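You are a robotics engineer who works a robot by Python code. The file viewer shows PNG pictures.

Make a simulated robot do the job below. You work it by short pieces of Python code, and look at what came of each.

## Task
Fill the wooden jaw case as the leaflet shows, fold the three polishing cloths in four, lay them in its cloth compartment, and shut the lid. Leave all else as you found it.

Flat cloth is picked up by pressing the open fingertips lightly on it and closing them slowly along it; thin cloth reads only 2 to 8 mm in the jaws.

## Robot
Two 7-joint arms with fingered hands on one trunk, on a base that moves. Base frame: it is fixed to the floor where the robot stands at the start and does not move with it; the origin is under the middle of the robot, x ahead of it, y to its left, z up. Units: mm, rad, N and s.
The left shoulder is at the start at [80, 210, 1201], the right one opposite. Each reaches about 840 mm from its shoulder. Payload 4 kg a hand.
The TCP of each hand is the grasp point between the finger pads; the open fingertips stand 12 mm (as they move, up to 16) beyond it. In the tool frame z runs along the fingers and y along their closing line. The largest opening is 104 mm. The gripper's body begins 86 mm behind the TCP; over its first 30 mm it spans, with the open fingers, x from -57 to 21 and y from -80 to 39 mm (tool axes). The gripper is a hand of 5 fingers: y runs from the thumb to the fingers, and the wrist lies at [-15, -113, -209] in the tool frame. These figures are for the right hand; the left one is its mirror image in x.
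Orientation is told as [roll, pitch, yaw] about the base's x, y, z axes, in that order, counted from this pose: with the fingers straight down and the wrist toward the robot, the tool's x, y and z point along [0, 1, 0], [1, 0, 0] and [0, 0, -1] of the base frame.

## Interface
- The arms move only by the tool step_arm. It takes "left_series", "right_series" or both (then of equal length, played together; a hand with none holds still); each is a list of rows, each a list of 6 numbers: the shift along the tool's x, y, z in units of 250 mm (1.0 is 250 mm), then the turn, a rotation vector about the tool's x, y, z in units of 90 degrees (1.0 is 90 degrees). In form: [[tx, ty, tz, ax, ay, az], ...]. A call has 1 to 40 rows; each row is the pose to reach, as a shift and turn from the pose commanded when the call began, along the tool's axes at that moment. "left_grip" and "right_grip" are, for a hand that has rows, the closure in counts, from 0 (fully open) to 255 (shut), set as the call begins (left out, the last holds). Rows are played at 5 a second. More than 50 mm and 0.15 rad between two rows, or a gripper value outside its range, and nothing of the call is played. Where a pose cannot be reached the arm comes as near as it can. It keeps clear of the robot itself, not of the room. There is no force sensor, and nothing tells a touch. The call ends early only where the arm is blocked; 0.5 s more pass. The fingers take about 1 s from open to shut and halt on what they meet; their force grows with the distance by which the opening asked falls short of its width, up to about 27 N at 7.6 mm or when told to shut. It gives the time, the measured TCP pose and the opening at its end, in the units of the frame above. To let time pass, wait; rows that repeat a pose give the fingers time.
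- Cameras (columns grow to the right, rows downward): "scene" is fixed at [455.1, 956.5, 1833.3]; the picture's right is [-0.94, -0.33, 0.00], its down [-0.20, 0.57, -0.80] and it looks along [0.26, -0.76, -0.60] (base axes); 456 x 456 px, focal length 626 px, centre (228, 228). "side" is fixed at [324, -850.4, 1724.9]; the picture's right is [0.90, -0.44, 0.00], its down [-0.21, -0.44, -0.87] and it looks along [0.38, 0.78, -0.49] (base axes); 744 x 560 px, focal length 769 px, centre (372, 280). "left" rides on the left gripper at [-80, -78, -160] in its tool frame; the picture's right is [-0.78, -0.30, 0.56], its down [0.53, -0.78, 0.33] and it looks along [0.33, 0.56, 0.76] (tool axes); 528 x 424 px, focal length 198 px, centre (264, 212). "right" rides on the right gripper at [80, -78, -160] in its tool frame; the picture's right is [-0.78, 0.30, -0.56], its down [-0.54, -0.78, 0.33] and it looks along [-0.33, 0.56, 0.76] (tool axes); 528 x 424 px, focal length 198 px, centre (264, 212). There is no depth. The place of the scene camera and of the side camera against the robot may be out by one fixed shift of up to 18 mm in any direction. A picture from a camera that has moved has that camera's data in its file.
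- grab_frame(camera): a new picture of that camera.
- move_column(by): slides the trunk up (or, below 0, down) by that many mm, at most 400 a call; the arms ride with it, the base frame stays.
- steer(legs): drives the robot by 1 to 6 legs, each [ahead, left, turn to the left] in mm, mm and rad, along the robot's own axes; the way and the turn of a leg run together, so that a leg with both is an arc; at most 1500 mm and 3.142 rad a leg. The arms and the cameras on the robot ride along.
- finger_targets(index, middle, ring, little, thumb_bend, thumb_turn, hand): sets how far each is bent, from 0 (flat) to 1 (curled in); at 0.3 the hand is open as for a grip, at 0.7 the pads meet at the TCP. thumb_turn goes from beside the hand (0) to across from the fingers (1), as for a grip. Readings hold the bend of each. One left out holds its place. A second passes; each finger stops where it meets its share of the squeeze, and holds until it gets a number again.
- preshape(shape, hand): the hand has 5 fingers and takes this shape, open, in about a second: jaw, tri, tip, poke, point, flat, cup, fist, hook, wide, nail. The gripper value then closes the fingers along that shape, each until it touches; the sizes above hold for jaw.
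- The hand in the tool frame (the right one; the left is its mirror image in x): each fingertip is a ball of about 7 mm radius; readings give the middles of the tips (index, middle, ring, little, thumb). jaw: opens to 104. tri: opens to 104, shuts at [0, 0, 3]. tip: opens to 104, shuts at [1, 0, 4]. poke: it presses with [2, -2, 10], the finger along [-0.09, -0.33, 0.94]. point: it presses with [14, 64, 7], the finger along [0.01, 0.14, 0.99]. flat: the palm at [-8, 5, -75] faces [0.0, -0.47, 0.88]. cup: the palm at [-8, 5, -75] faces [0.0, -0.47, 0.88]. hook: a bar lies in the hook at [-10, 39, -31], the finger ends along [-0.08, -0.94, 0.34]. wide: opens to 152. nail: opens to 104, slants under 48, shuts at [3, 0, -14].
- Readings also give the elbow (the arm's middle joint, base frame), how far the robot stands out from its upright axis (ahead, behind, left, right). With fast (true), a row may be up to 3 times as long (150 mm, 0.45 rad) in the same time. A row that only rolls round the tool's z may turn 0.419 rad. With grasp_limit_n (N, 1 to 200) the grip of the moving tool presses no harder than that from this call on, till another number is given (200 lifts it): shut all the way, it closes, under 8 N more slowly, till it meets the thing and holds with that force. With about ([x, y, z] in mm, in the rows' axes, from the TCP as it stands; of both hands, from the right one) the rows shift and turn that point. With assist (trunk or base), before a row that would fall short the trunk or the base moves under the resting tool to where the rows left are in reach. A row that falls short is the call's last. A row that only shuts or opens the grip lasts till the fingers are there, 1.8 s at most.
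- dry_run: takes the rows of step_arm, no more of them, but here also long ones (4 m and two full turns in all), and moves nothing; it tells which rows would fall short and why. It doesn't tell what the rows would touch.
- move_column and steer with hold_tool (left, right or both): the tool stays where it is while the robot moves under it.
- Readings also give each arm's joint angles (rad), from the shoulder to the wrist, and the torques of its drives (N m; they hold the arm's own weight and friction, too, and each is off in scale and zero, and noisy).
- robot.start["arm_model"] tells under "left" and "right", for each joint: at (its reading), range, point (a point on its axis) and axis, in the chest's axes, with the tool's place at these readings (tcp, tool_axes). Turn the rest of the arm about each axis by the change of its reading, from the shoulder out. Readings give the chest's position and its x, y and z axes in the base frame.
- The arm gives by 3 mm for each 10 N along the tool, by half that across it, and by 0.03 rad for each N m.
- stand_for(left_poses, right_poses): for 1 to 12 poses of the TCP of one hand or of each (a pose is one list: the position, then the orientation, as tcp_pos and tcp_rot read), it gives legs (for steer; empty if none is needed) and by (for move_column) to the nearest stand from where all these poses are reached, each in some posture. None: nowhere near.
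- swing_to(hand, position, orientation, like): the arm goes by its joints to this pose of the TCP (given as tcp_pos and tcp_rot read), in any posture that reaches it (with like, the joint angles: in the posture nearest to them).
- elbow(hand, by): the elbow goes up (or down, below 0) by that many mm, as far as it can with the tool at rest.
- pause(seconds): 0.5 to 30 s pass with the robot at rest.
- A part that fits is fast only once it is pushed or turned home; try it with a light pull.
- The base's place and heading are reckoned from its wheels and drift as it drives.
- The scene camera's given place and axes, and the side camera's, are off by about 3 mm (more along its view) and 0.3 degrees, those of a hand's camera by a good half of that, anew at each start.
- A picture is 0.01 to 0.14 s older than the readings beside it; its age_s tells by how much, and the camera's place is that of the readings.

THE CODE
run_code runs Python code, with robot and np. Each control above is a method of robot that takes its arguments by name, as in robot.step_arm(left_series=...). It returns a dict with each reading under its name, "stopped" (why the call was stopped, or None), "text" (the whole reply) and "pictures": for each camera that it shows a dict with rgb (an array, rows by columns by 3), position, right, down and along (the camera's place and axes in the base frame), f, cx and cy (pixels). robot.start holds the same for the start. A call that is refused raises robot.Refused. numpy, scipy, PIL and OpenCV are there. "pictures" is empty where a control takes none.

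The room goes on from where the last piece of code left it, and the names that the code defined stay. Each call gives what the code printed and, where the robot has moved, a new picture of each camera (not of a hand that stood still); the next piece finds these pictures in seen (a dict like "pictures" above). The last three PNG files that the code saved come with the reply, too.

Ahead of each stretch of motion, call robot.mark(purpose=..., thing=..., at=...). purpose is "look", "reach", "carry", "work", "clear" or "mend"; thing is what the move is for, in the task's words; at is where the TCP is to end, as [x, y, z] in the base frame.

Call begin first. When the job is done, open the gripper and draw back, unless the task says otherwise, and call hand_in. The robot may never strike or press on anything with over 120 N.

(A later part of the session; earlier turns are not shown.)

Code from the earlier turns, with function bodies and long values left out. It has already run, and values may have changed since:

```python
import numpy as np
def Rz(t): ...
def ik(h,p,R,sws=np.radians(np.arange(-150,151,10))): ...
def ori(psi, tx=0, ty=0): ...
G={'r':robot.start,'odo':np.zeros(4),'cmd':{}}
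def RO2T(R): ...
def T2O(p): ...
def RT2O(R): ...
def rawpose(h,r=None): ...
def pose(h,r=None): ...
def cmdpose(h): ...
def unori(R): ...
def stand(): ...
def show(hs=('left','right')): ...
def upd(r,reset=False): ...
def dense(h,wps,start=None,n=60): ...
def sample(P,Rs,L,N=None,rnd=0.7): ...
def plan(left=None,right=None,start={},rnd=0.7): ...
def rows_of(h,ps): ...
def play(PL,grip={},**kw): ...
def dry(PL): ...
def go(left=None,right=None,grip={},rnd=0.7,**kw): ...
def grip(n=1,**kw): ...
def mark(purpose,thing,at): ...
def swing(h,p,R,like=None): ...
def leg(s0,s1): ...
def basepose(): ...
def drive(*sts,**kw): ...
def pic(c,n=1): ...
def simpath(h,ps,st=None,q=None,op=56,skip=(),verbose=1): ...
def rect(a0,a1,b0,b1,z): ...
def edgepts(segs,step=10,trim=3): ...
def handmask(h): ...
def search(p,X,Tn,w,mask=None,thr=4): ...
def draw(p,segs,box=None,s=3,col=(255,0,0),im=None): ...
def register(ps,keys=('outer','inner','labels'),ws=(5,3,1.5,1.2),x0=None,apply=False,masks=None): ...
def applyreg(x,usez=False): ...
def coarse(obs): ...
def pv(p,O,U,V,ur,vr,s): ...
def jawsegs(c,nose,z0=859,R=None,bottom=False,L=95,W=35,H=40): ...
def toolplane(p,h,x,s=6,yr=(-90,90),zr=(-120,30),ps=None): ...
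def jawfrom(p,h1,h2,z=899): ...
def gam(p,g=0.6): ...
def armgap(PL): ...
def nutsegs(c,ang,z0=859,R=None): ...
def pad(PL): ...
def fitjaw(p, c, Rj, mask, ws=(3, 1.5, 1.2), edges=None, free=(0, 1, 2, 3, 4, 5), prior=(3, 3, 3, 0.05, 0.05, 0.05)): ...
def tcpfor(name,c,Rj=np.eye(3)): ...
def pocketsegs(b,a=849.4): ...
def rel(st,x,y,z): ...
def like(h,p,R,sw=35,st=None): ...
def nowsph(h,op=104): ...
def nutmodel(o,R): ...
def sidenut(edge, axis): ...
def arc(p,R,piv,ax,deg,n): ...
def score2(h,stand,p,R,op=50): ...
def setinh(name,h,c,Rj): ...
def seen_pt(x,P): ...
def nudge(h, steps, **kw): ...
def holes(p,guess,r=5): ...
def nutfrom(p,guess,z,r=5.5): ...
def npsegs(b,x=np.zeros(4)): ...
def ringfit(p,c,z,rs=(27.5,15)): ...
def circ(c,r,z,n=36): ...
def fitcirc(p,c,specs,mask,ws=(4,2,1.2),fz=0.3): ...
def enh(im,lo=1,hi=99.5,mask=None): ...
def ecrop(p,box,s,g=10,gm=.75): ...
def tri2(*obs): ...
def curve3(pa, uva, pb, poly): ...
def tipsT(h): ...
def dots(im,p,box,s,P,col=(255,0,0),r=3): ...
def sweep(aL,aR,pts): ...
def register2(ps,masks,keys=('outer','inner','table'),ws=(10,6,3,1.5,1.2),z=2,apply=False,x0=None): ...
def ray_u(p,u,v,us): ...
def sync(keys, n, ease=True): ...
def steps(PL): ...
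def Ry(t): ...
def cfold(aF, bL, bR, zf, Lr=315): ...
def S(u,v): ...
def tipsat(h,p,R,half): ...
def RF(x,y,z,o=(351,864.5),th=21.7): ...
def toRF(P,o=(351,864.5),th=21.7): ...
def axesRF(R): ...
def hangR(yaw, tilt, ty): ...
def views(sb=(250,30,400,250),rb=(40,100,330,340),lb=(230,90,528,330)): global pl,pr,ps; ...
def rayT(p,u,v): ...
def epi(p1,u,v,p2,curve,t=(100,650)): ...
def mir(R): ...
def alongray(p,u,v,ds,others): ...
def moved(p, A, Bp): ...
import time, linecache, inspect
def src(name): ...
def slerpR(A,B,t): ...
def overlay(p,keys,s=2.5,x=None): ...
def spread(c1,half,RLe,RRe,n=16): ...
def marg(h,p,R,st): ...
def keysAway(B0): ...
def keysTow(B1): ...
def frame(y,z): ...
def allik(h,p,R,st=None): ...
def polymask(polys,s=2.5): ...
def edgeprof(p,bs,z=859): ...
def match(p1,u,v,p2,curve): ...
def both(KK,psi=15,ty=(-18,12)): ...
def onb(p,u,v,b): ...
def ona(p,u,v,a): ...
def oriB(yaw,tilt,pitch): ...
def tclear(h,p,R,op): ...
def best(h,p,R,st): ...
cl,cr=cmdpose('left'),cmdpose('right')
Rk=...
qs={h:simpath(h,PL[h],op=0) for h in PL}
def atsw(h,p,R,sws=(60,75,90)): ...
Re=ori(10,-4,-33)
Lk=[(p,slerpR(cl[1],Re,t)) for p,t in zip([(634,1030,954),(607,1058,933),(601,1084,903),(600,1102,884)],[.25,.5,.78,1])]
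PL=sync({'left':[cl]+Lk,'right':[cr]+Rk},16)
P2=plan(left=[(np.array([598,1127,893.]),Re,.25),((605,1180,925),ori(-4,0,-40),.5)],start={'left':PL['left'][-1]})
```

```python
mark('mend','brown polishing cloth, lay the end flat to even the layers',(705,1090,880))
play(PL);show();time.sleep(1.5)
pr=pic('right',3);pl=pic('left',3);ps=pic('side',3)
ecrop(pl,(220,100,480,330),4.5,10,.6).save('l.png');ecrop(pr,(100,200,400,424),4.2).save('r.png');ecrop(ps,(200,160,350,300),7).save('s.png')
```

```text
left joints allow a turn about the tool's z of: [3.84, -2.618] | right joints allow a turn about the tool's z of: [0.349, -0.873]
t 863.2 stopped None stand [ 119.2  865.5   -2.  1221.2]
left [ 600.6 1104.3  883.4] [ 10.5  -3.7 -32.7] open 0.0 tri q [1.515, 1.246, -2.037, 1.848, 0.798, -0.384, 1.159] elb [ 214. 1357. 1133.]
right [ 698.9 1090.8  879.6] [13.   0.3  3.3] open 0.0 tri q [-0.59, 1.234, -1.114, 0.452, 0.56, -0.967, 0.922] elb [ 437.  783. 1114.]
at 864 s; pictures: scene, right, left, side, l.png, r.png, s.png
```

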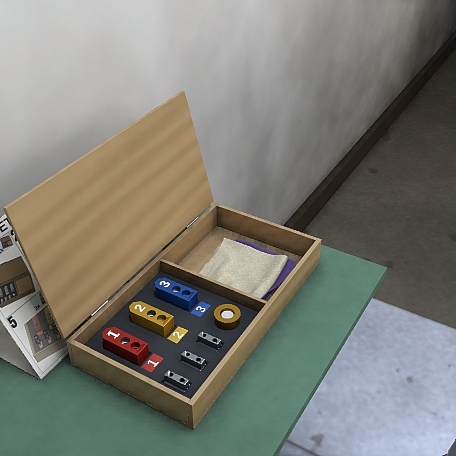

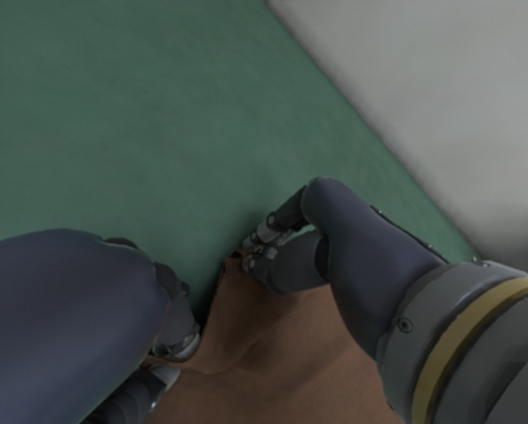

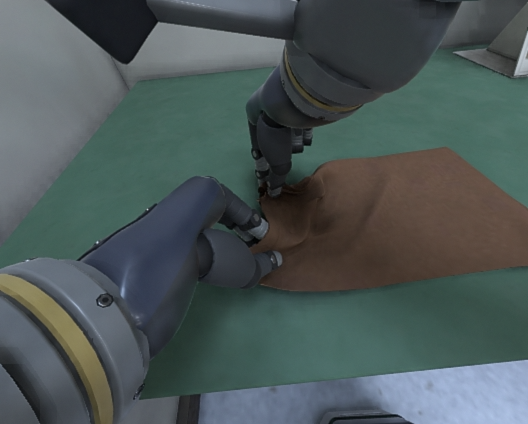

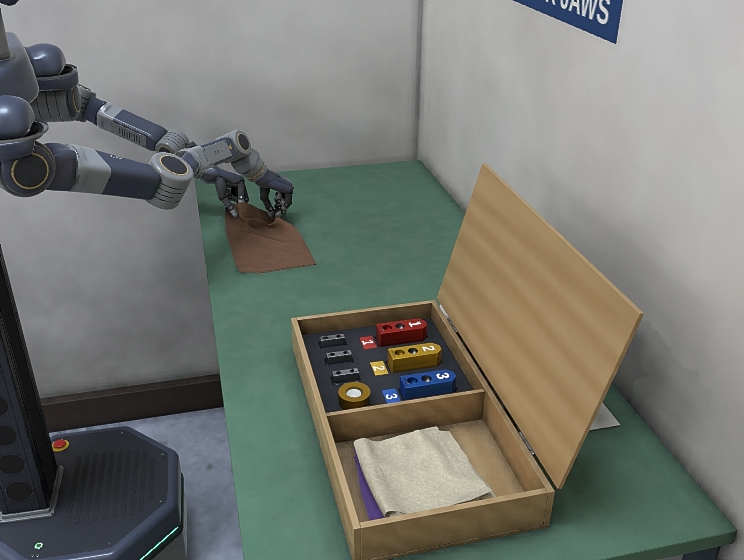

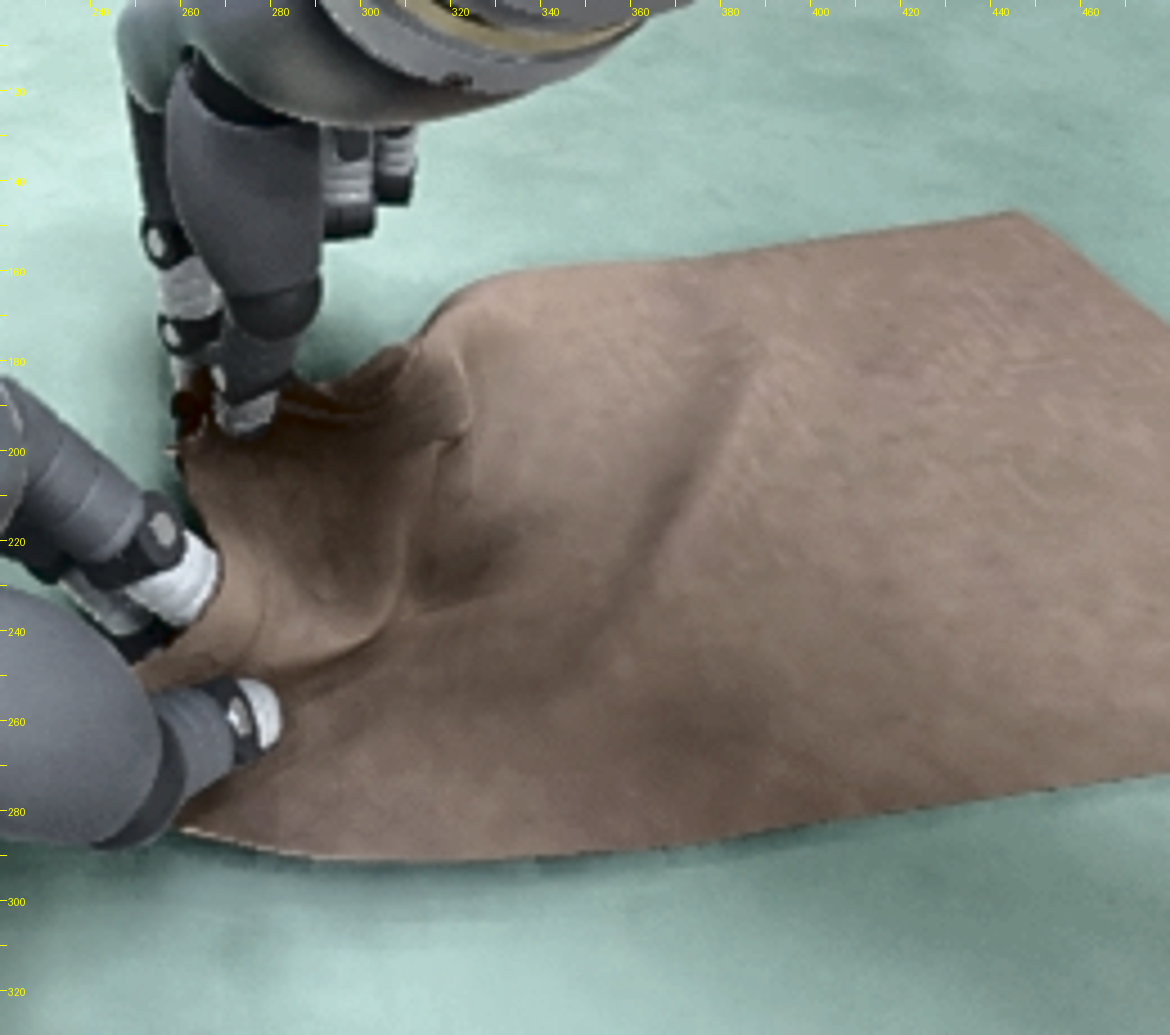

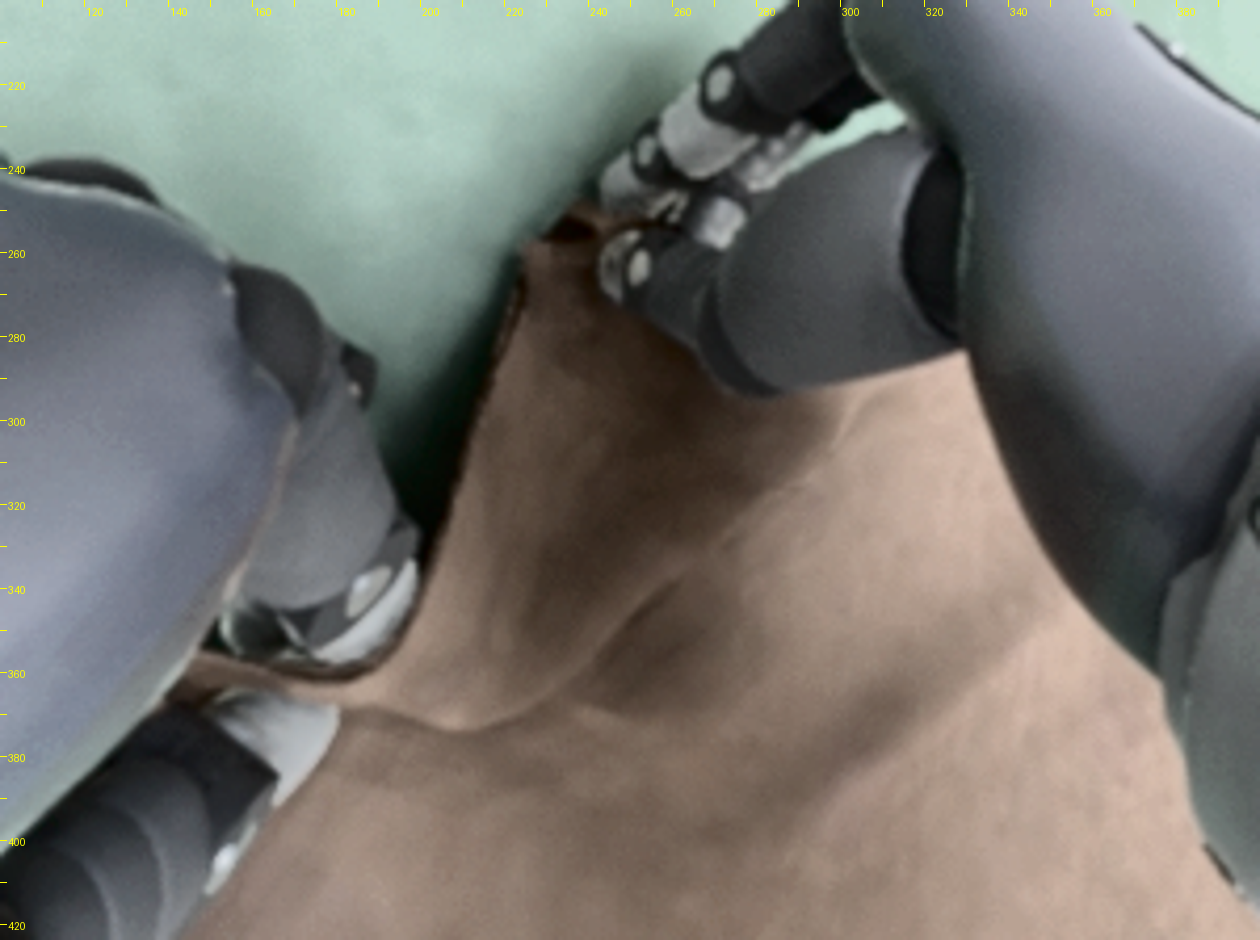

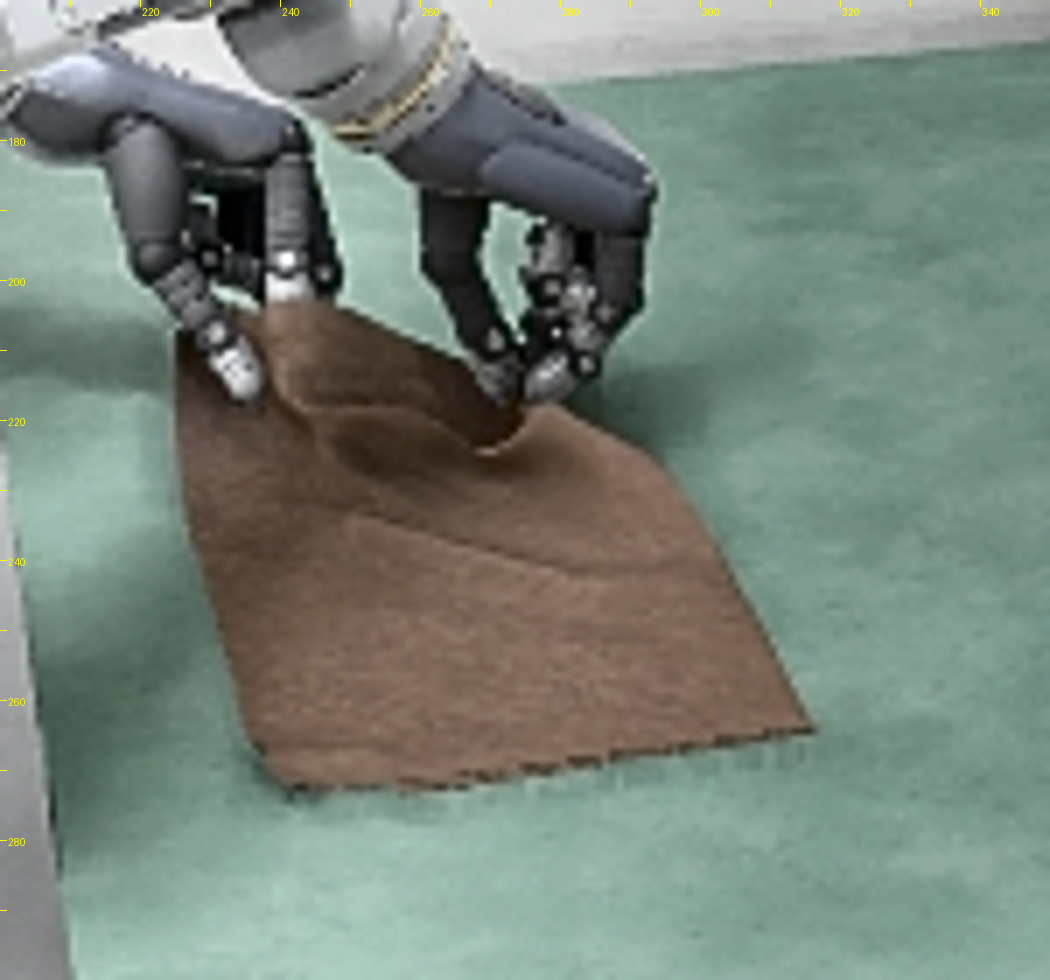

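```python
cl=cmdpose('left')
P2=plan(left=[(cl[0]+[-1,3,0],cl[1],.04),(cl[0]+[-6,42,3],cl[1],.2),((600,1185,920),ori(-2,0,-39),.45)])
print(len(P2['left']),armgap({'left':P2['left'],'right':[cmdpose('right')]*len(P2['left'])}))
mark('mend','brown polishing cloth, let the corners lie',(600,1185,920))
play(P2,{'left':200});show();time.sleep(1.5)
pr=pic('right',3);pl=pic('left',3);ps=pic('side',3)
ecrop(pl,(240,120,480,330),5,10,.6).save('l.png');ecrop(pr,(100,200,400,424),4.2).save('r.png');ecrop(ps,(200,160,350,300),7).save('s.png')
```

```text
13 [32, 33, 36, 42, 47, 49, 53, 54, 55, 58, 62, 67, 68]
left joints allow a turn about the tool's z of: [1.571, -2.967]
t 869.5 stopped None stand [ 119.6  864.8   -2.  1221.9]
left [ 599.  1184.7  921.5] [ -2.   -0.1 -39.1] open 23.0 tri q [1.349, 0.59, -0.834, 1.496, 1.255, -1.457, -0.138] elb [ 228. 1226.  964.]
right [ 703.2 1088.4  878.2] [12.9 -0.1  3.3] open 0.0 tri q [-0.588, 1.232, -1.117, 0.449, 0.555, -0.962, 0.923] elb [ 437.  783. 1114.]
at 875 s; pictures: scene, left, side, l.png, r.png, s.png
```

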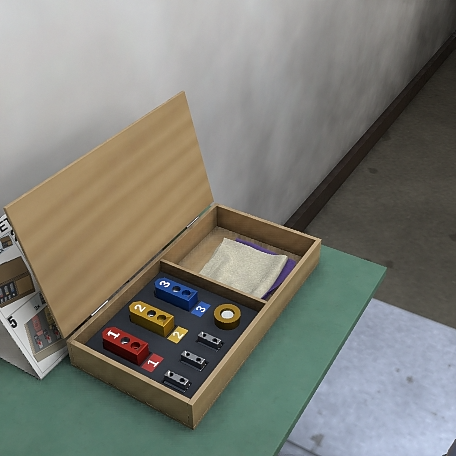

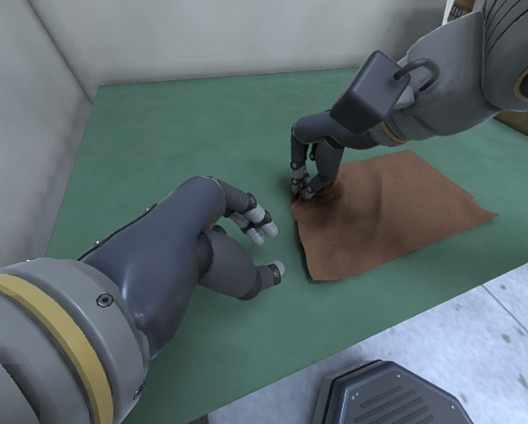

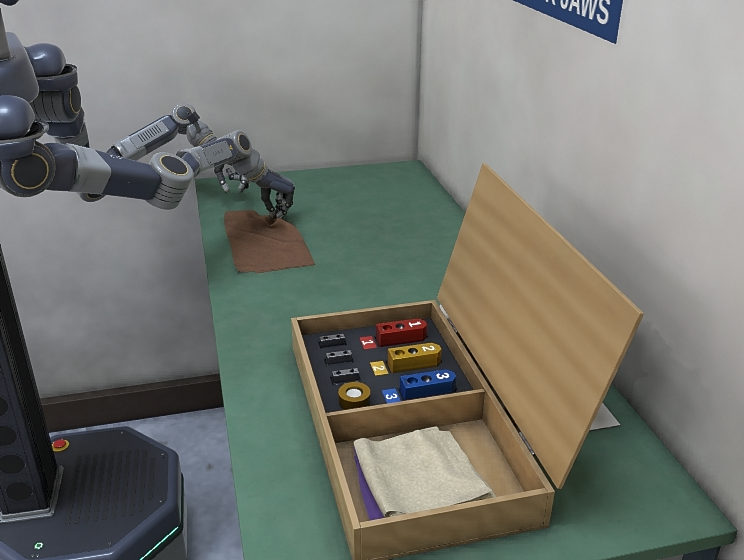

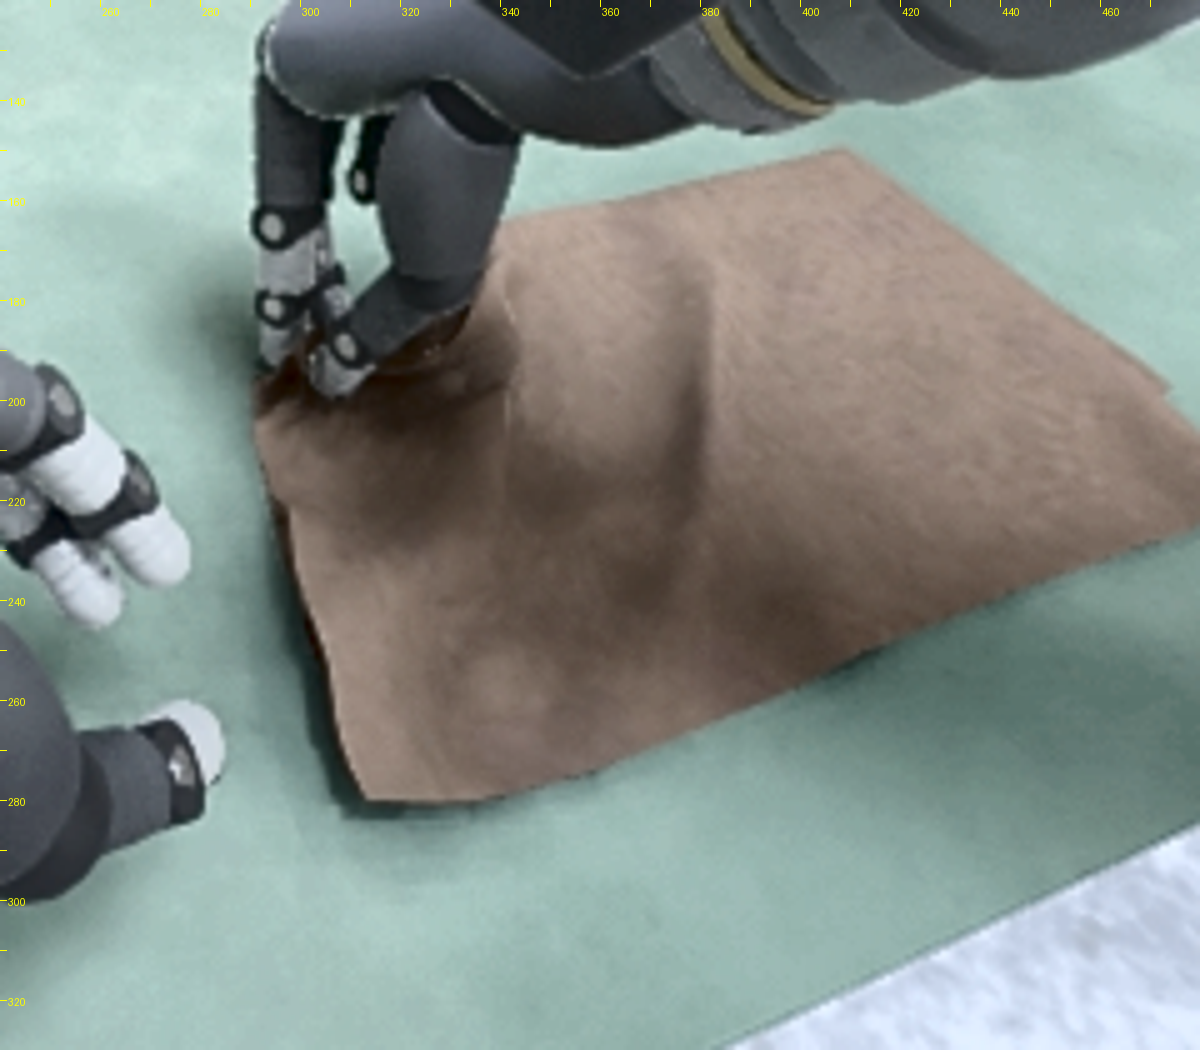

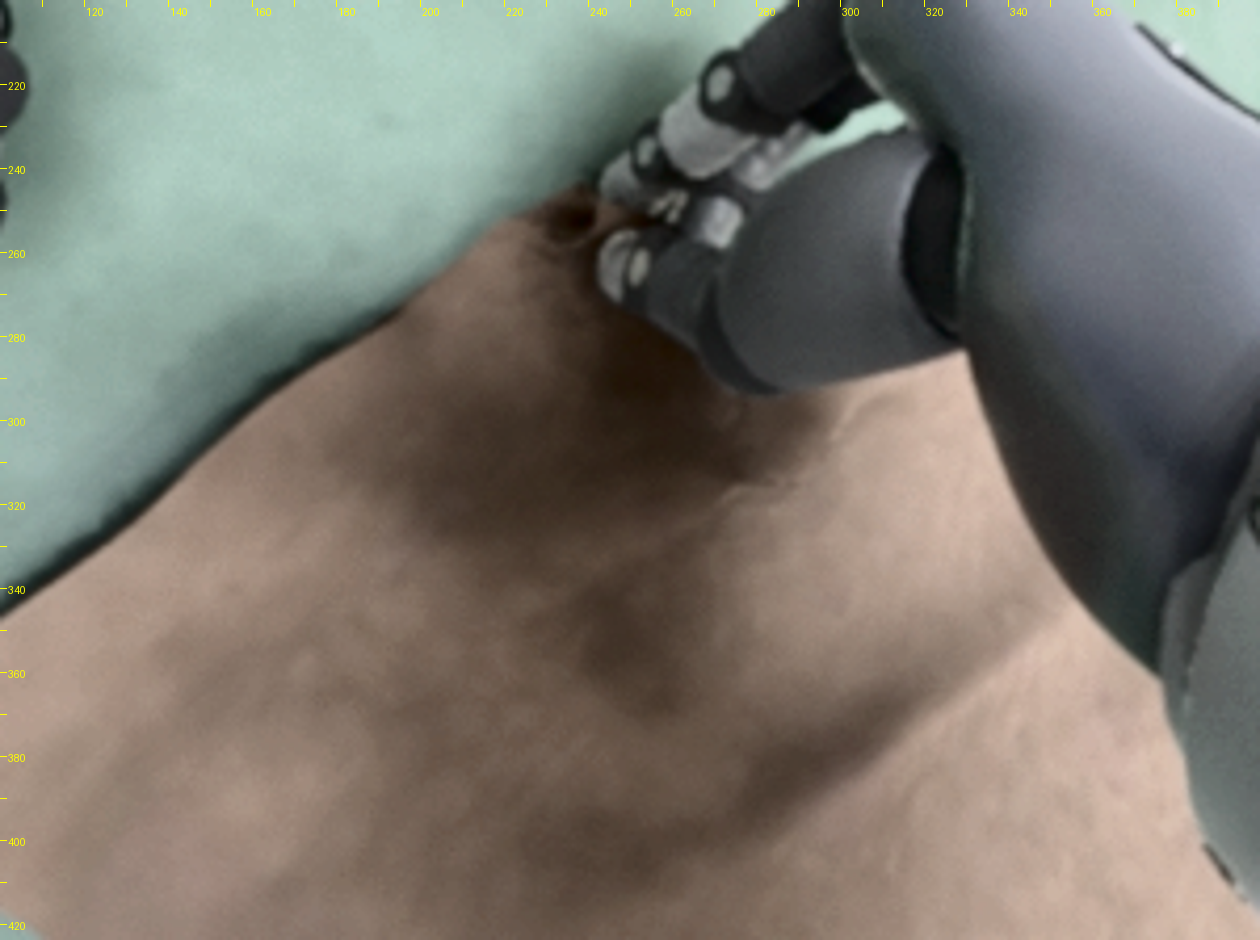

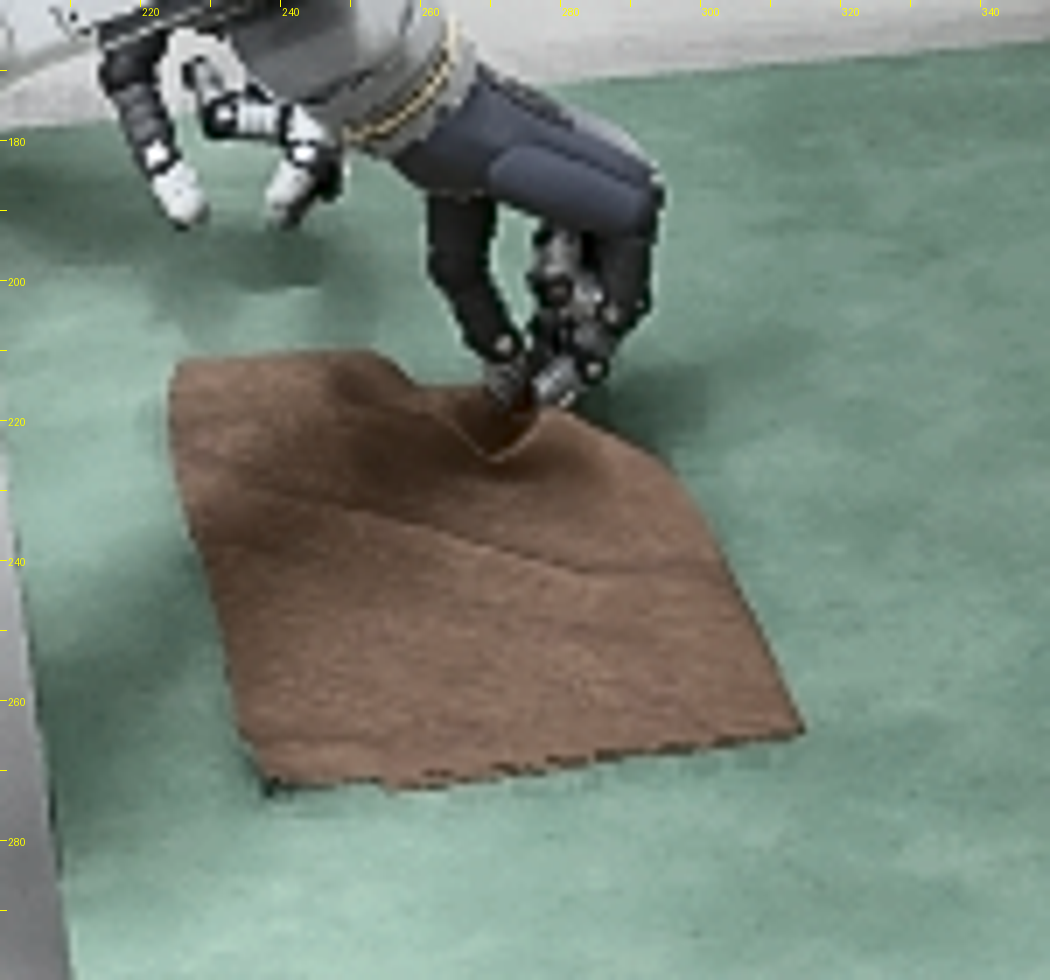

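```python
D0=tri2((pl,313,279.7),(ps,224.8,211.8));print(tipsT('right').round(1))
G['cmd'].pop('right');cr=cmdpose('right');Rg=ori(10,0,3)
pe=np.array([684,1086,885.])
PL=sync({'right':[cr,(pe,Rg)]},3)
mark('mend','brown polishing cloth, take the fold anew, evenly',pe)
play(PL,{'right':165});show(['right']);time.sleep(1);print(tipsT('right').round(1))
pr=pic('right',3);pl=pic('left',3);ps=pic('side',3)
ecrop(pl,(270,140,400,300),7,10,.6).save('l.png');ecrop(pr,(140,190,340,380),6).save('r.png');ecrop(ps,(210,180,320,280),10).save('s.png')
```

```text
[ 568.  1140.9  877.8] miss [1.0, 1.0]
[[ 701.3 1097.6  873.8]
 [ 702.1 1080.2  874.7]
 [ 704.8 1059.   942. ]
 [ 707.3 1048.3  946.8]
 [ 688.9 1087.1  873.4]]
right joints allow a turn about the tool's z of: [0.349, -1.222]
t 876.8 stopped None stand [ 119.6  864.8   -2.  1221.9]
right [ 684.6 1085.9  884.9] [10.2  0.1  2.8] open 37.1 tri q [-0.552, 1.208, -1.138, 0.592, 0.497, -1.072, 1.042] elb [ 440.  771. 1103.]
[[ 708.6 1099.7  881.3]
 [ 711.1 1082.1  880.4]
 [ 684.1 1057.2  940.2]
 [ 683.7 1044.8  945.5]
 [ 659.  1081.4  882. ]]
at 877 s; pictures: scene, right, side, l.png, r.png, s.png
```

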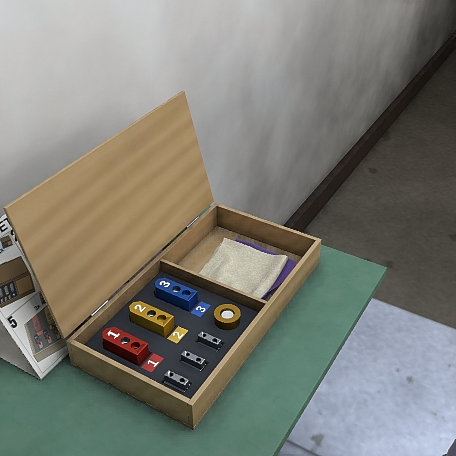

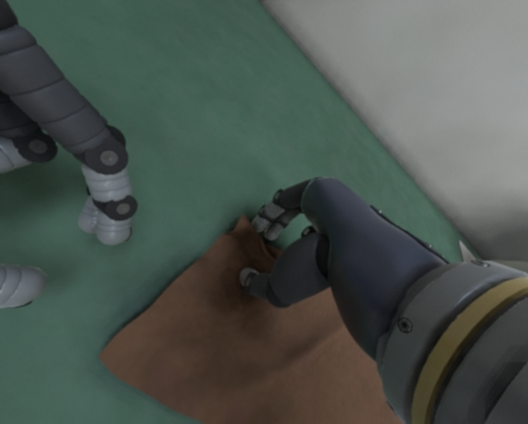

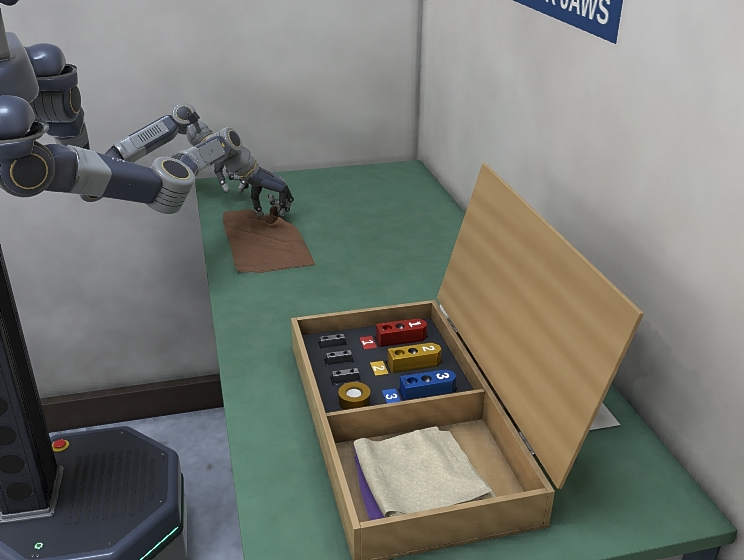

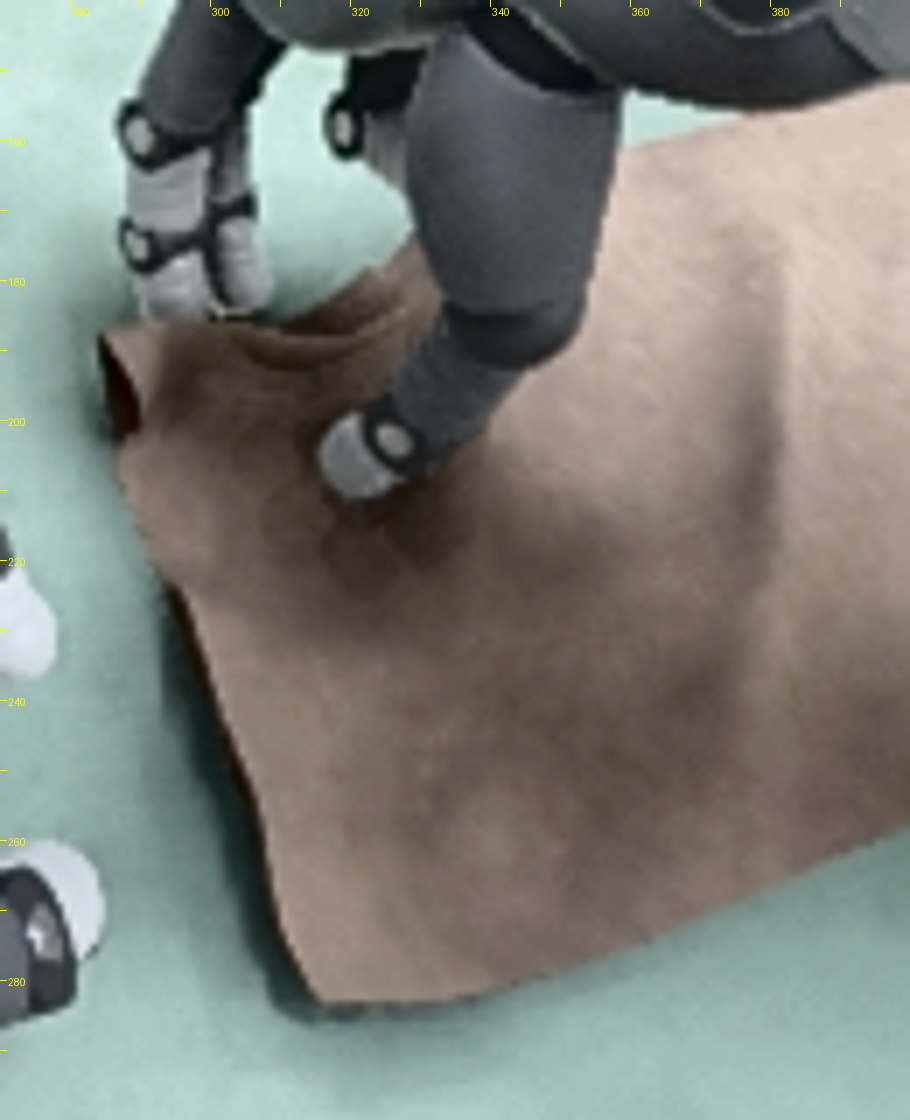

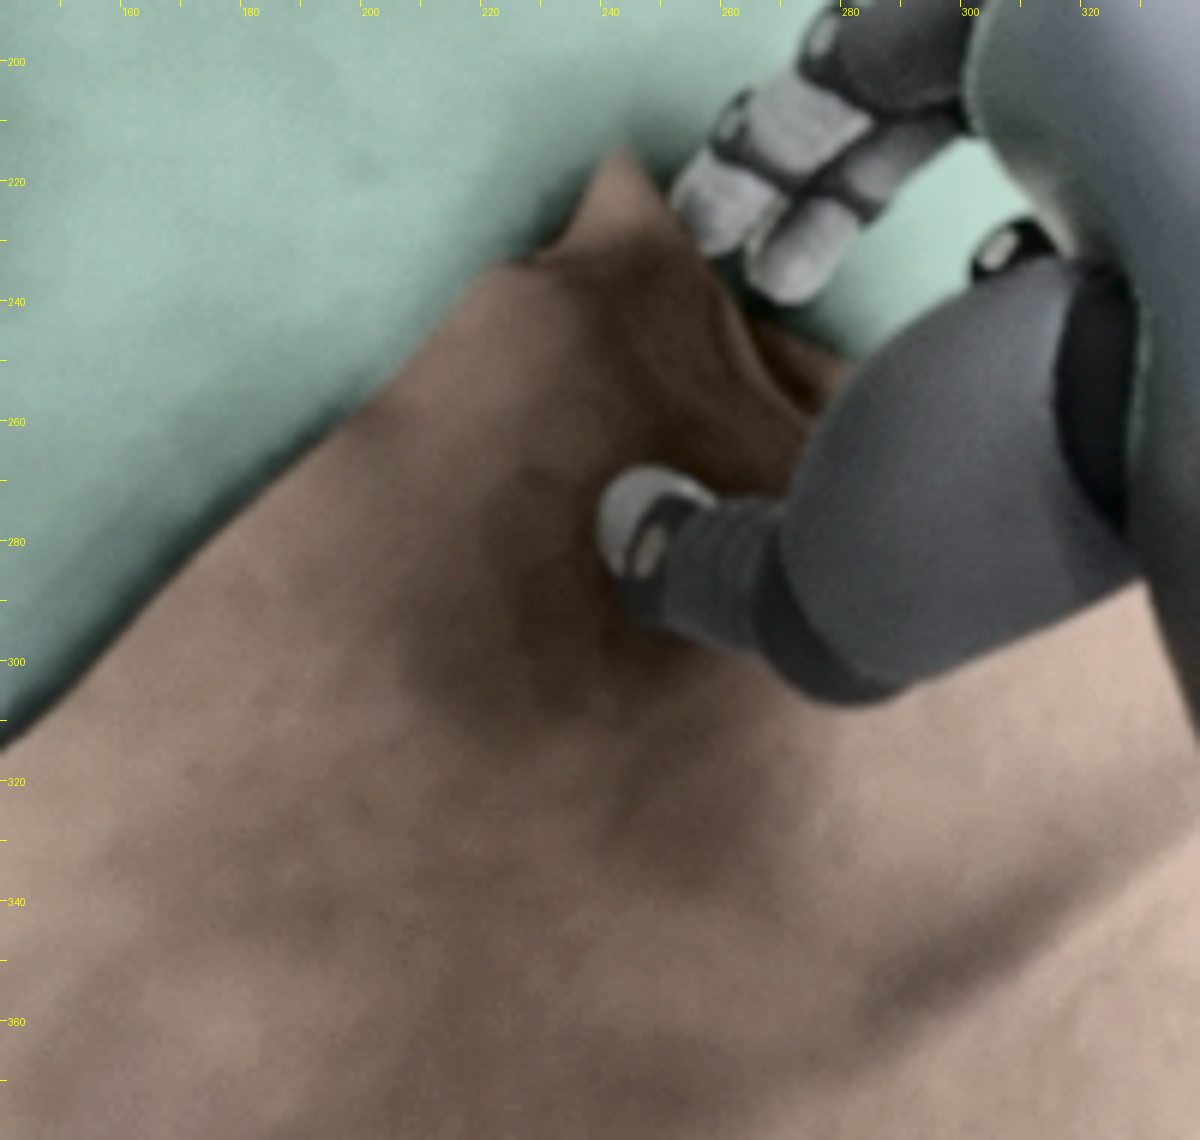

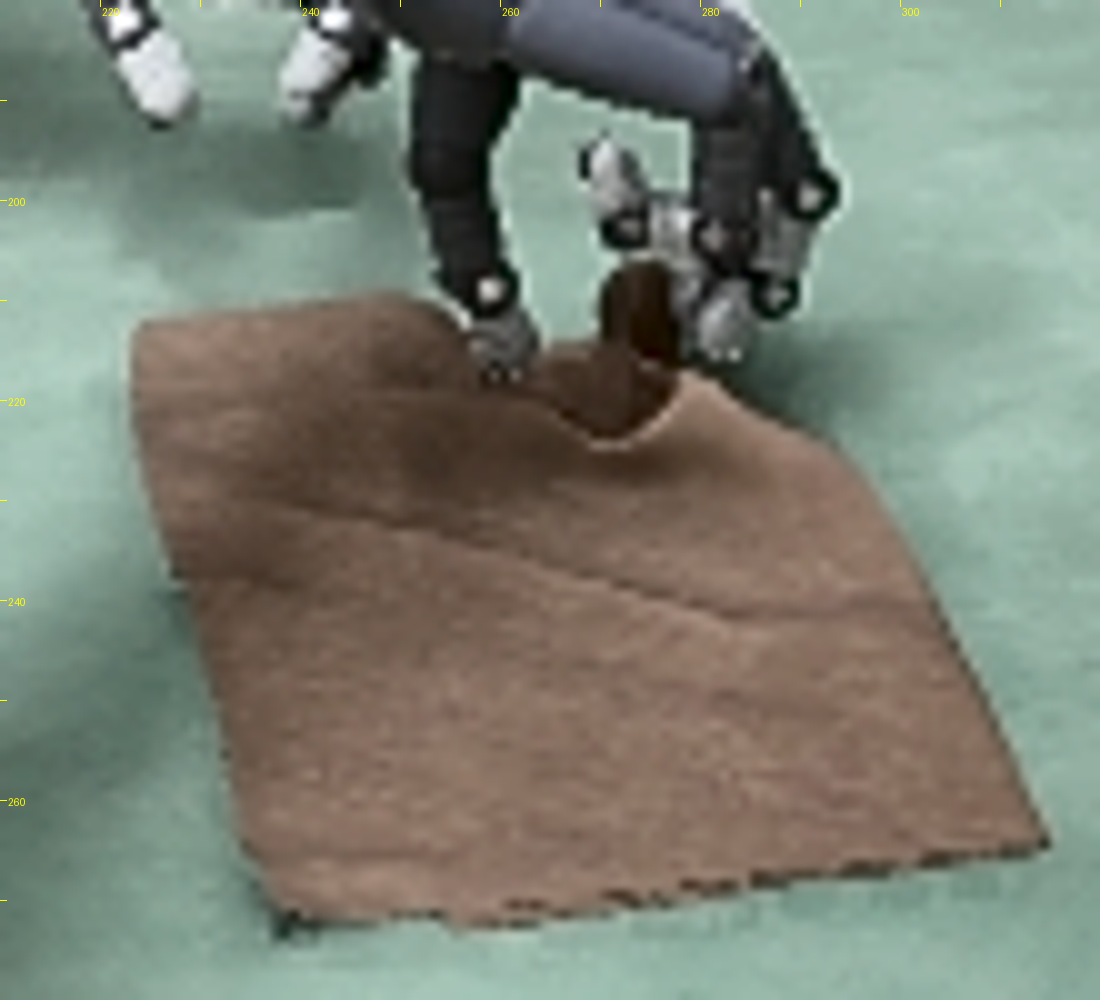

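```python
cr=cmdpose('right');Rg=ori(1,0,3)
p1=np.array([683.5,1094,883.]);p2=np.array([683.5,1094,871.])
PL={'right':[(np.array([684,1090,885.]),ori(5.5,0,3)),(p1,Rg),(np.array([683.5,1094,877.]),Rg),(np.array([683.5,1094,873.]),Rg),(p2,Rg)]}
simpath('right',PL['right'],op=43)
play(PL,{'right':150});show(['right']);print(tipsT('right').round(1))
pr=pic('right',3);pl=pic('left',3)
ecrop(pl,(270,140,400,300),7,10,.6).save('l.png');ecrop(pr,(100,190,340,400),5).save('r.png')
```

```text
right rows 5 clear (0.5, 'table', 3, 4) margin (0.38, 4, 4) end sw 60 [-0.67  1.22 -1.1   0.42  0.43 -1.08  1.2 ]
right joints allow a turn about the tool's z of: [0.175, -1.222]
t 878.3 stopped None stand [ 119.2  864.6   -2.  1222. ]
right [ 683.3 1095.4  873. ] [0.9 0.2 2.5] open 42.7 tri q [-0.689, 1.241, -1.122, 0.387, 0.459, -1.077, 1.196] elb [ 426.  805. 1115.]
[[ 711.5 1104.7  869.2]
 [ 712.8 1087.4  867.8]
 [ 676.8 1068.3  927.8]
 [ 675.9 1055.3  933.7]
 [ 655.  1094.6  870.3]]
at 878 s; pictures: scene, right, side, l.png, r.png
```

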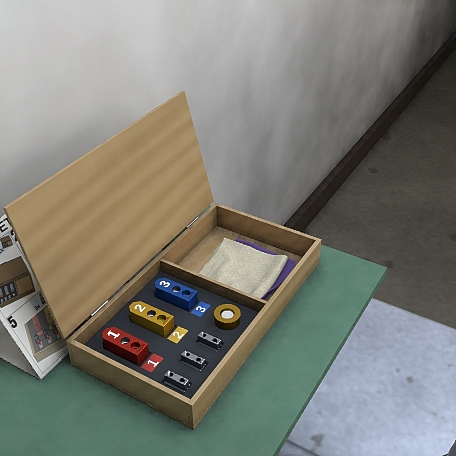

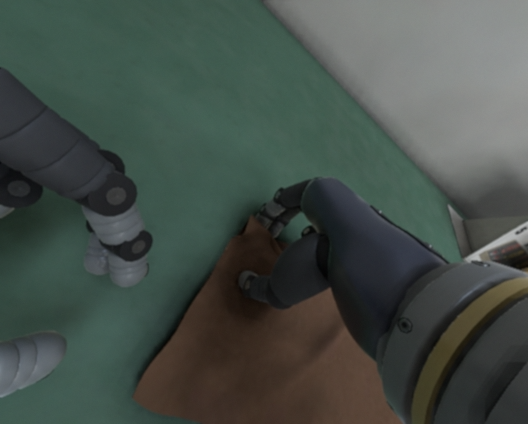

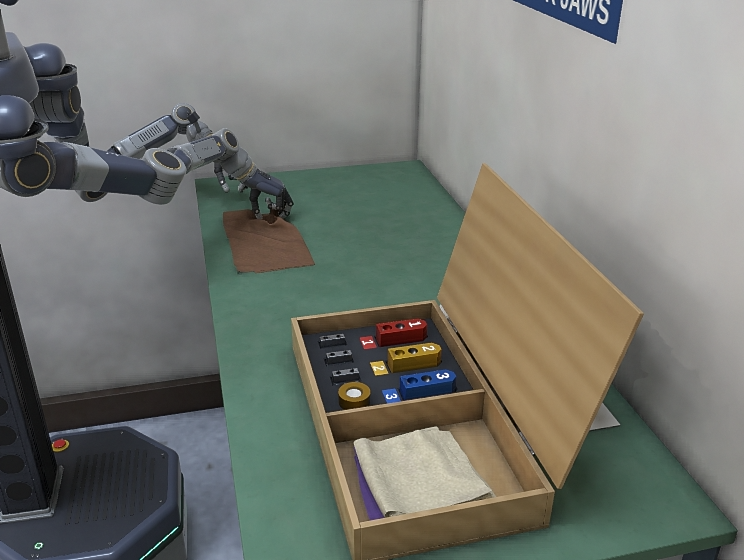

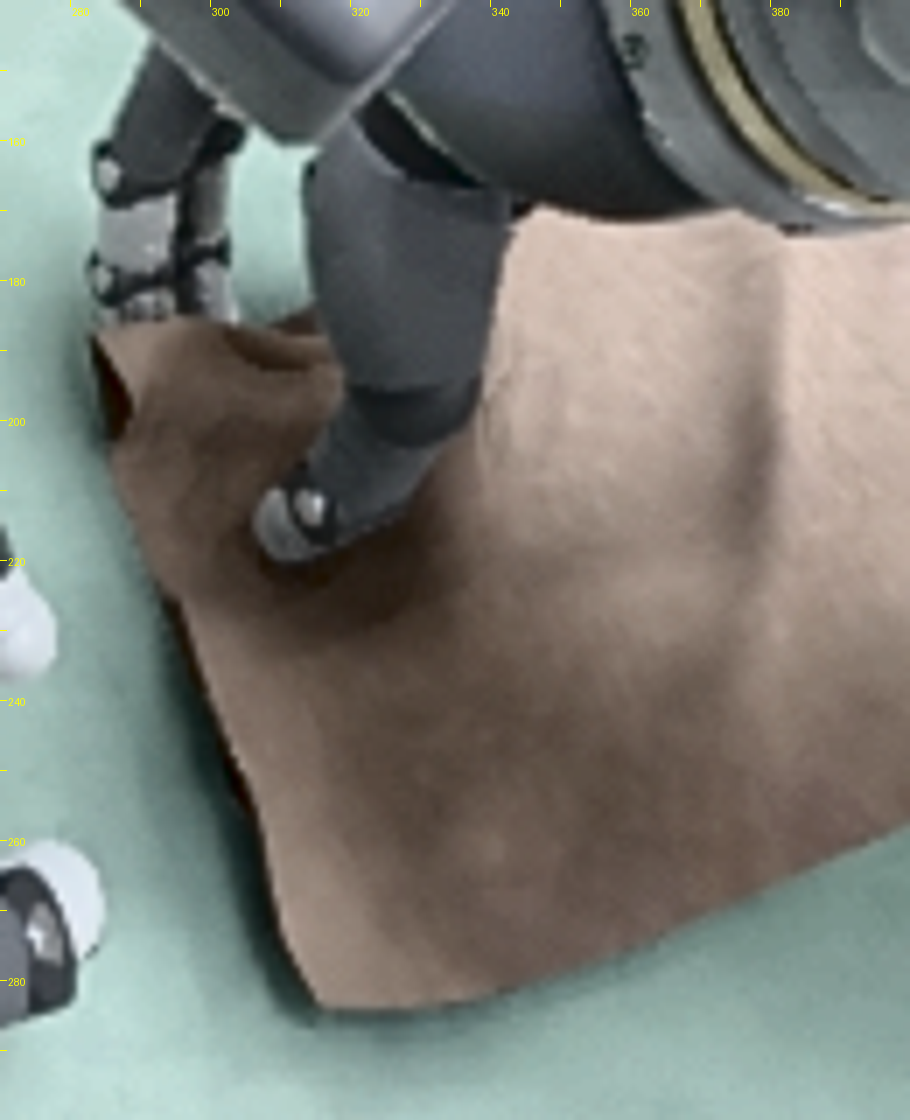

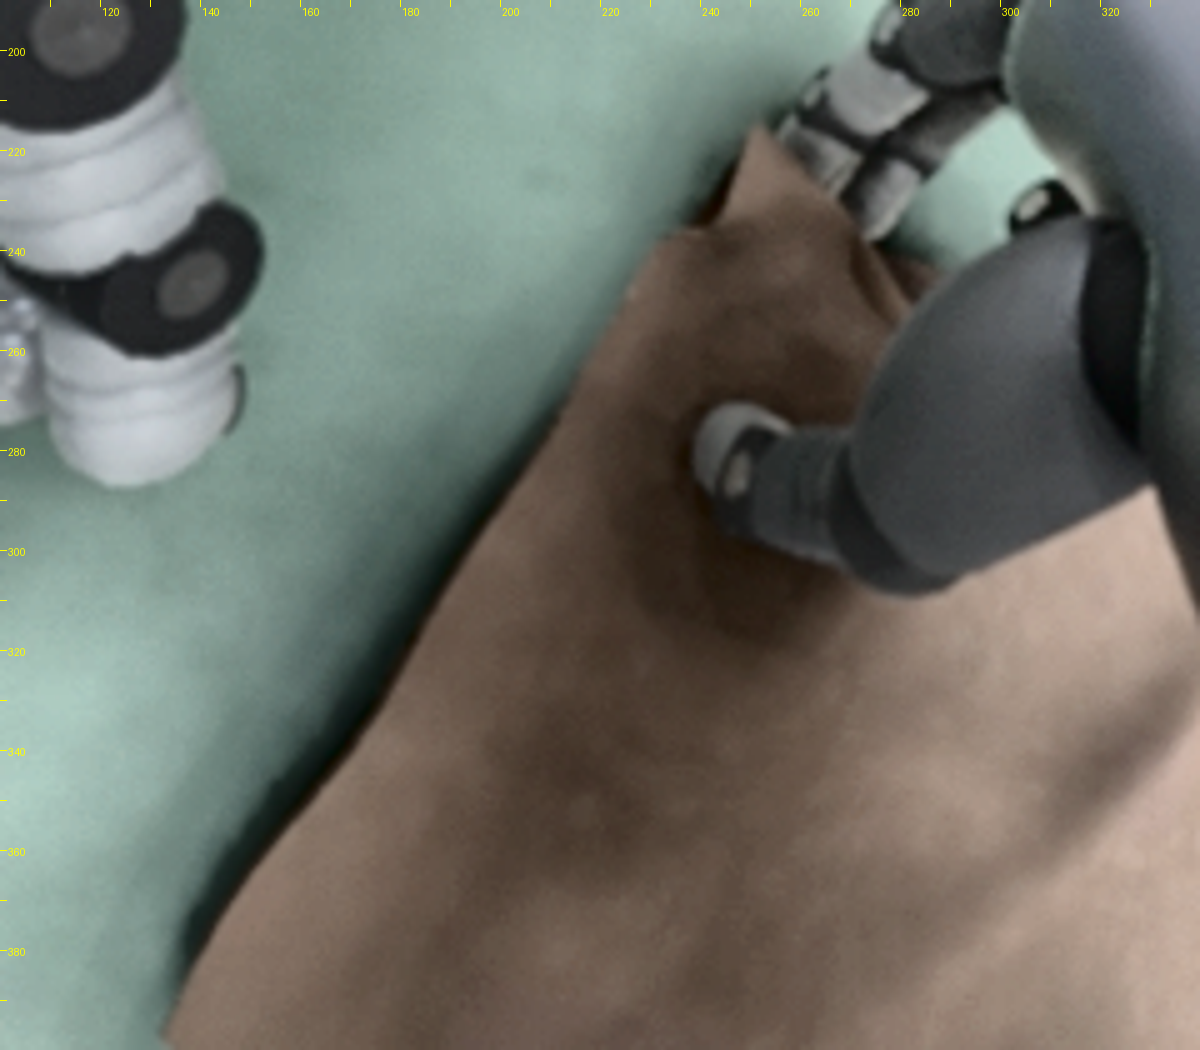

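```python
sh=np.array([4,6.5,9,11.5,13.5,15.5,17.5,19,19.5])
PR=[(np.array([683.5+s,1094-3*s/19.5,871.3]),ori(1+11*s/19.5,0,3)) for s in sh]
assert simpath('right',PR,op=10) is not None
mark('mend','brown polishing cloth, take the fold anew, evenly',PR[-1][0])
play({'right':PR},{'right':255},grasp_limit_n=7);show(['right'])
grip(right=255,n=1,grasp_limit_n=200);print(tipsT('right').round(1))
pr=pic('right',3);pl=pic('left',3);ps=pic('side',3)
ecrop(pl,(270,140,400,300),7,10,.6).save('l.png');ecrop(pr,(100,190,340,400),5).save('r.png');ecrop(ps,(210,180,320,280),10).save('s.png')
```

```text
right rows 9 clear (0.8, 'table', 3, 0) margin (0.36, 4, 8) end sw 60 [-0.62  1.23 -1.1   0.39  0.54 -0.94  0.93]
right joints allow a turn about the tool's z of: [0.175, -0.873]
t 880.5 stopped None stand [ 118.7  865.3   -2.  1221.5]
right [ 703.5 1092.4  873.9] [12.   0.3  2.7] open 0.0 tri q [-0.639, 1.241, -1.077, 0.367, 0.532, -0.946, 0.916] elb [ 428.  795. 1114.]
right joints allow a turn about the tool's z of: [0.175, -0.873]
t 881.5 stopped None stand [ 118.8  865.1   -2.  1221.5]
right [ 703.2 1092.8  874.3] [12.   0.2  2.7] open 0.0 tri q [-0.637, 1.241, -1.077, 0.367, 0.532, -0.946, 0.918] elb [ 429.  794. 1118.]
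[[ 702.4 1102.1  870. ]
 [ 706.8 1085.6  869.5]
 [ 702.9 1064.1  936.7]
 [ 705.7 1053.6  941.3]
 [ 691.5 1091.2  870.2]]
at 882 s; pictures: scene, right, side, l.png, r.png, s.png
```

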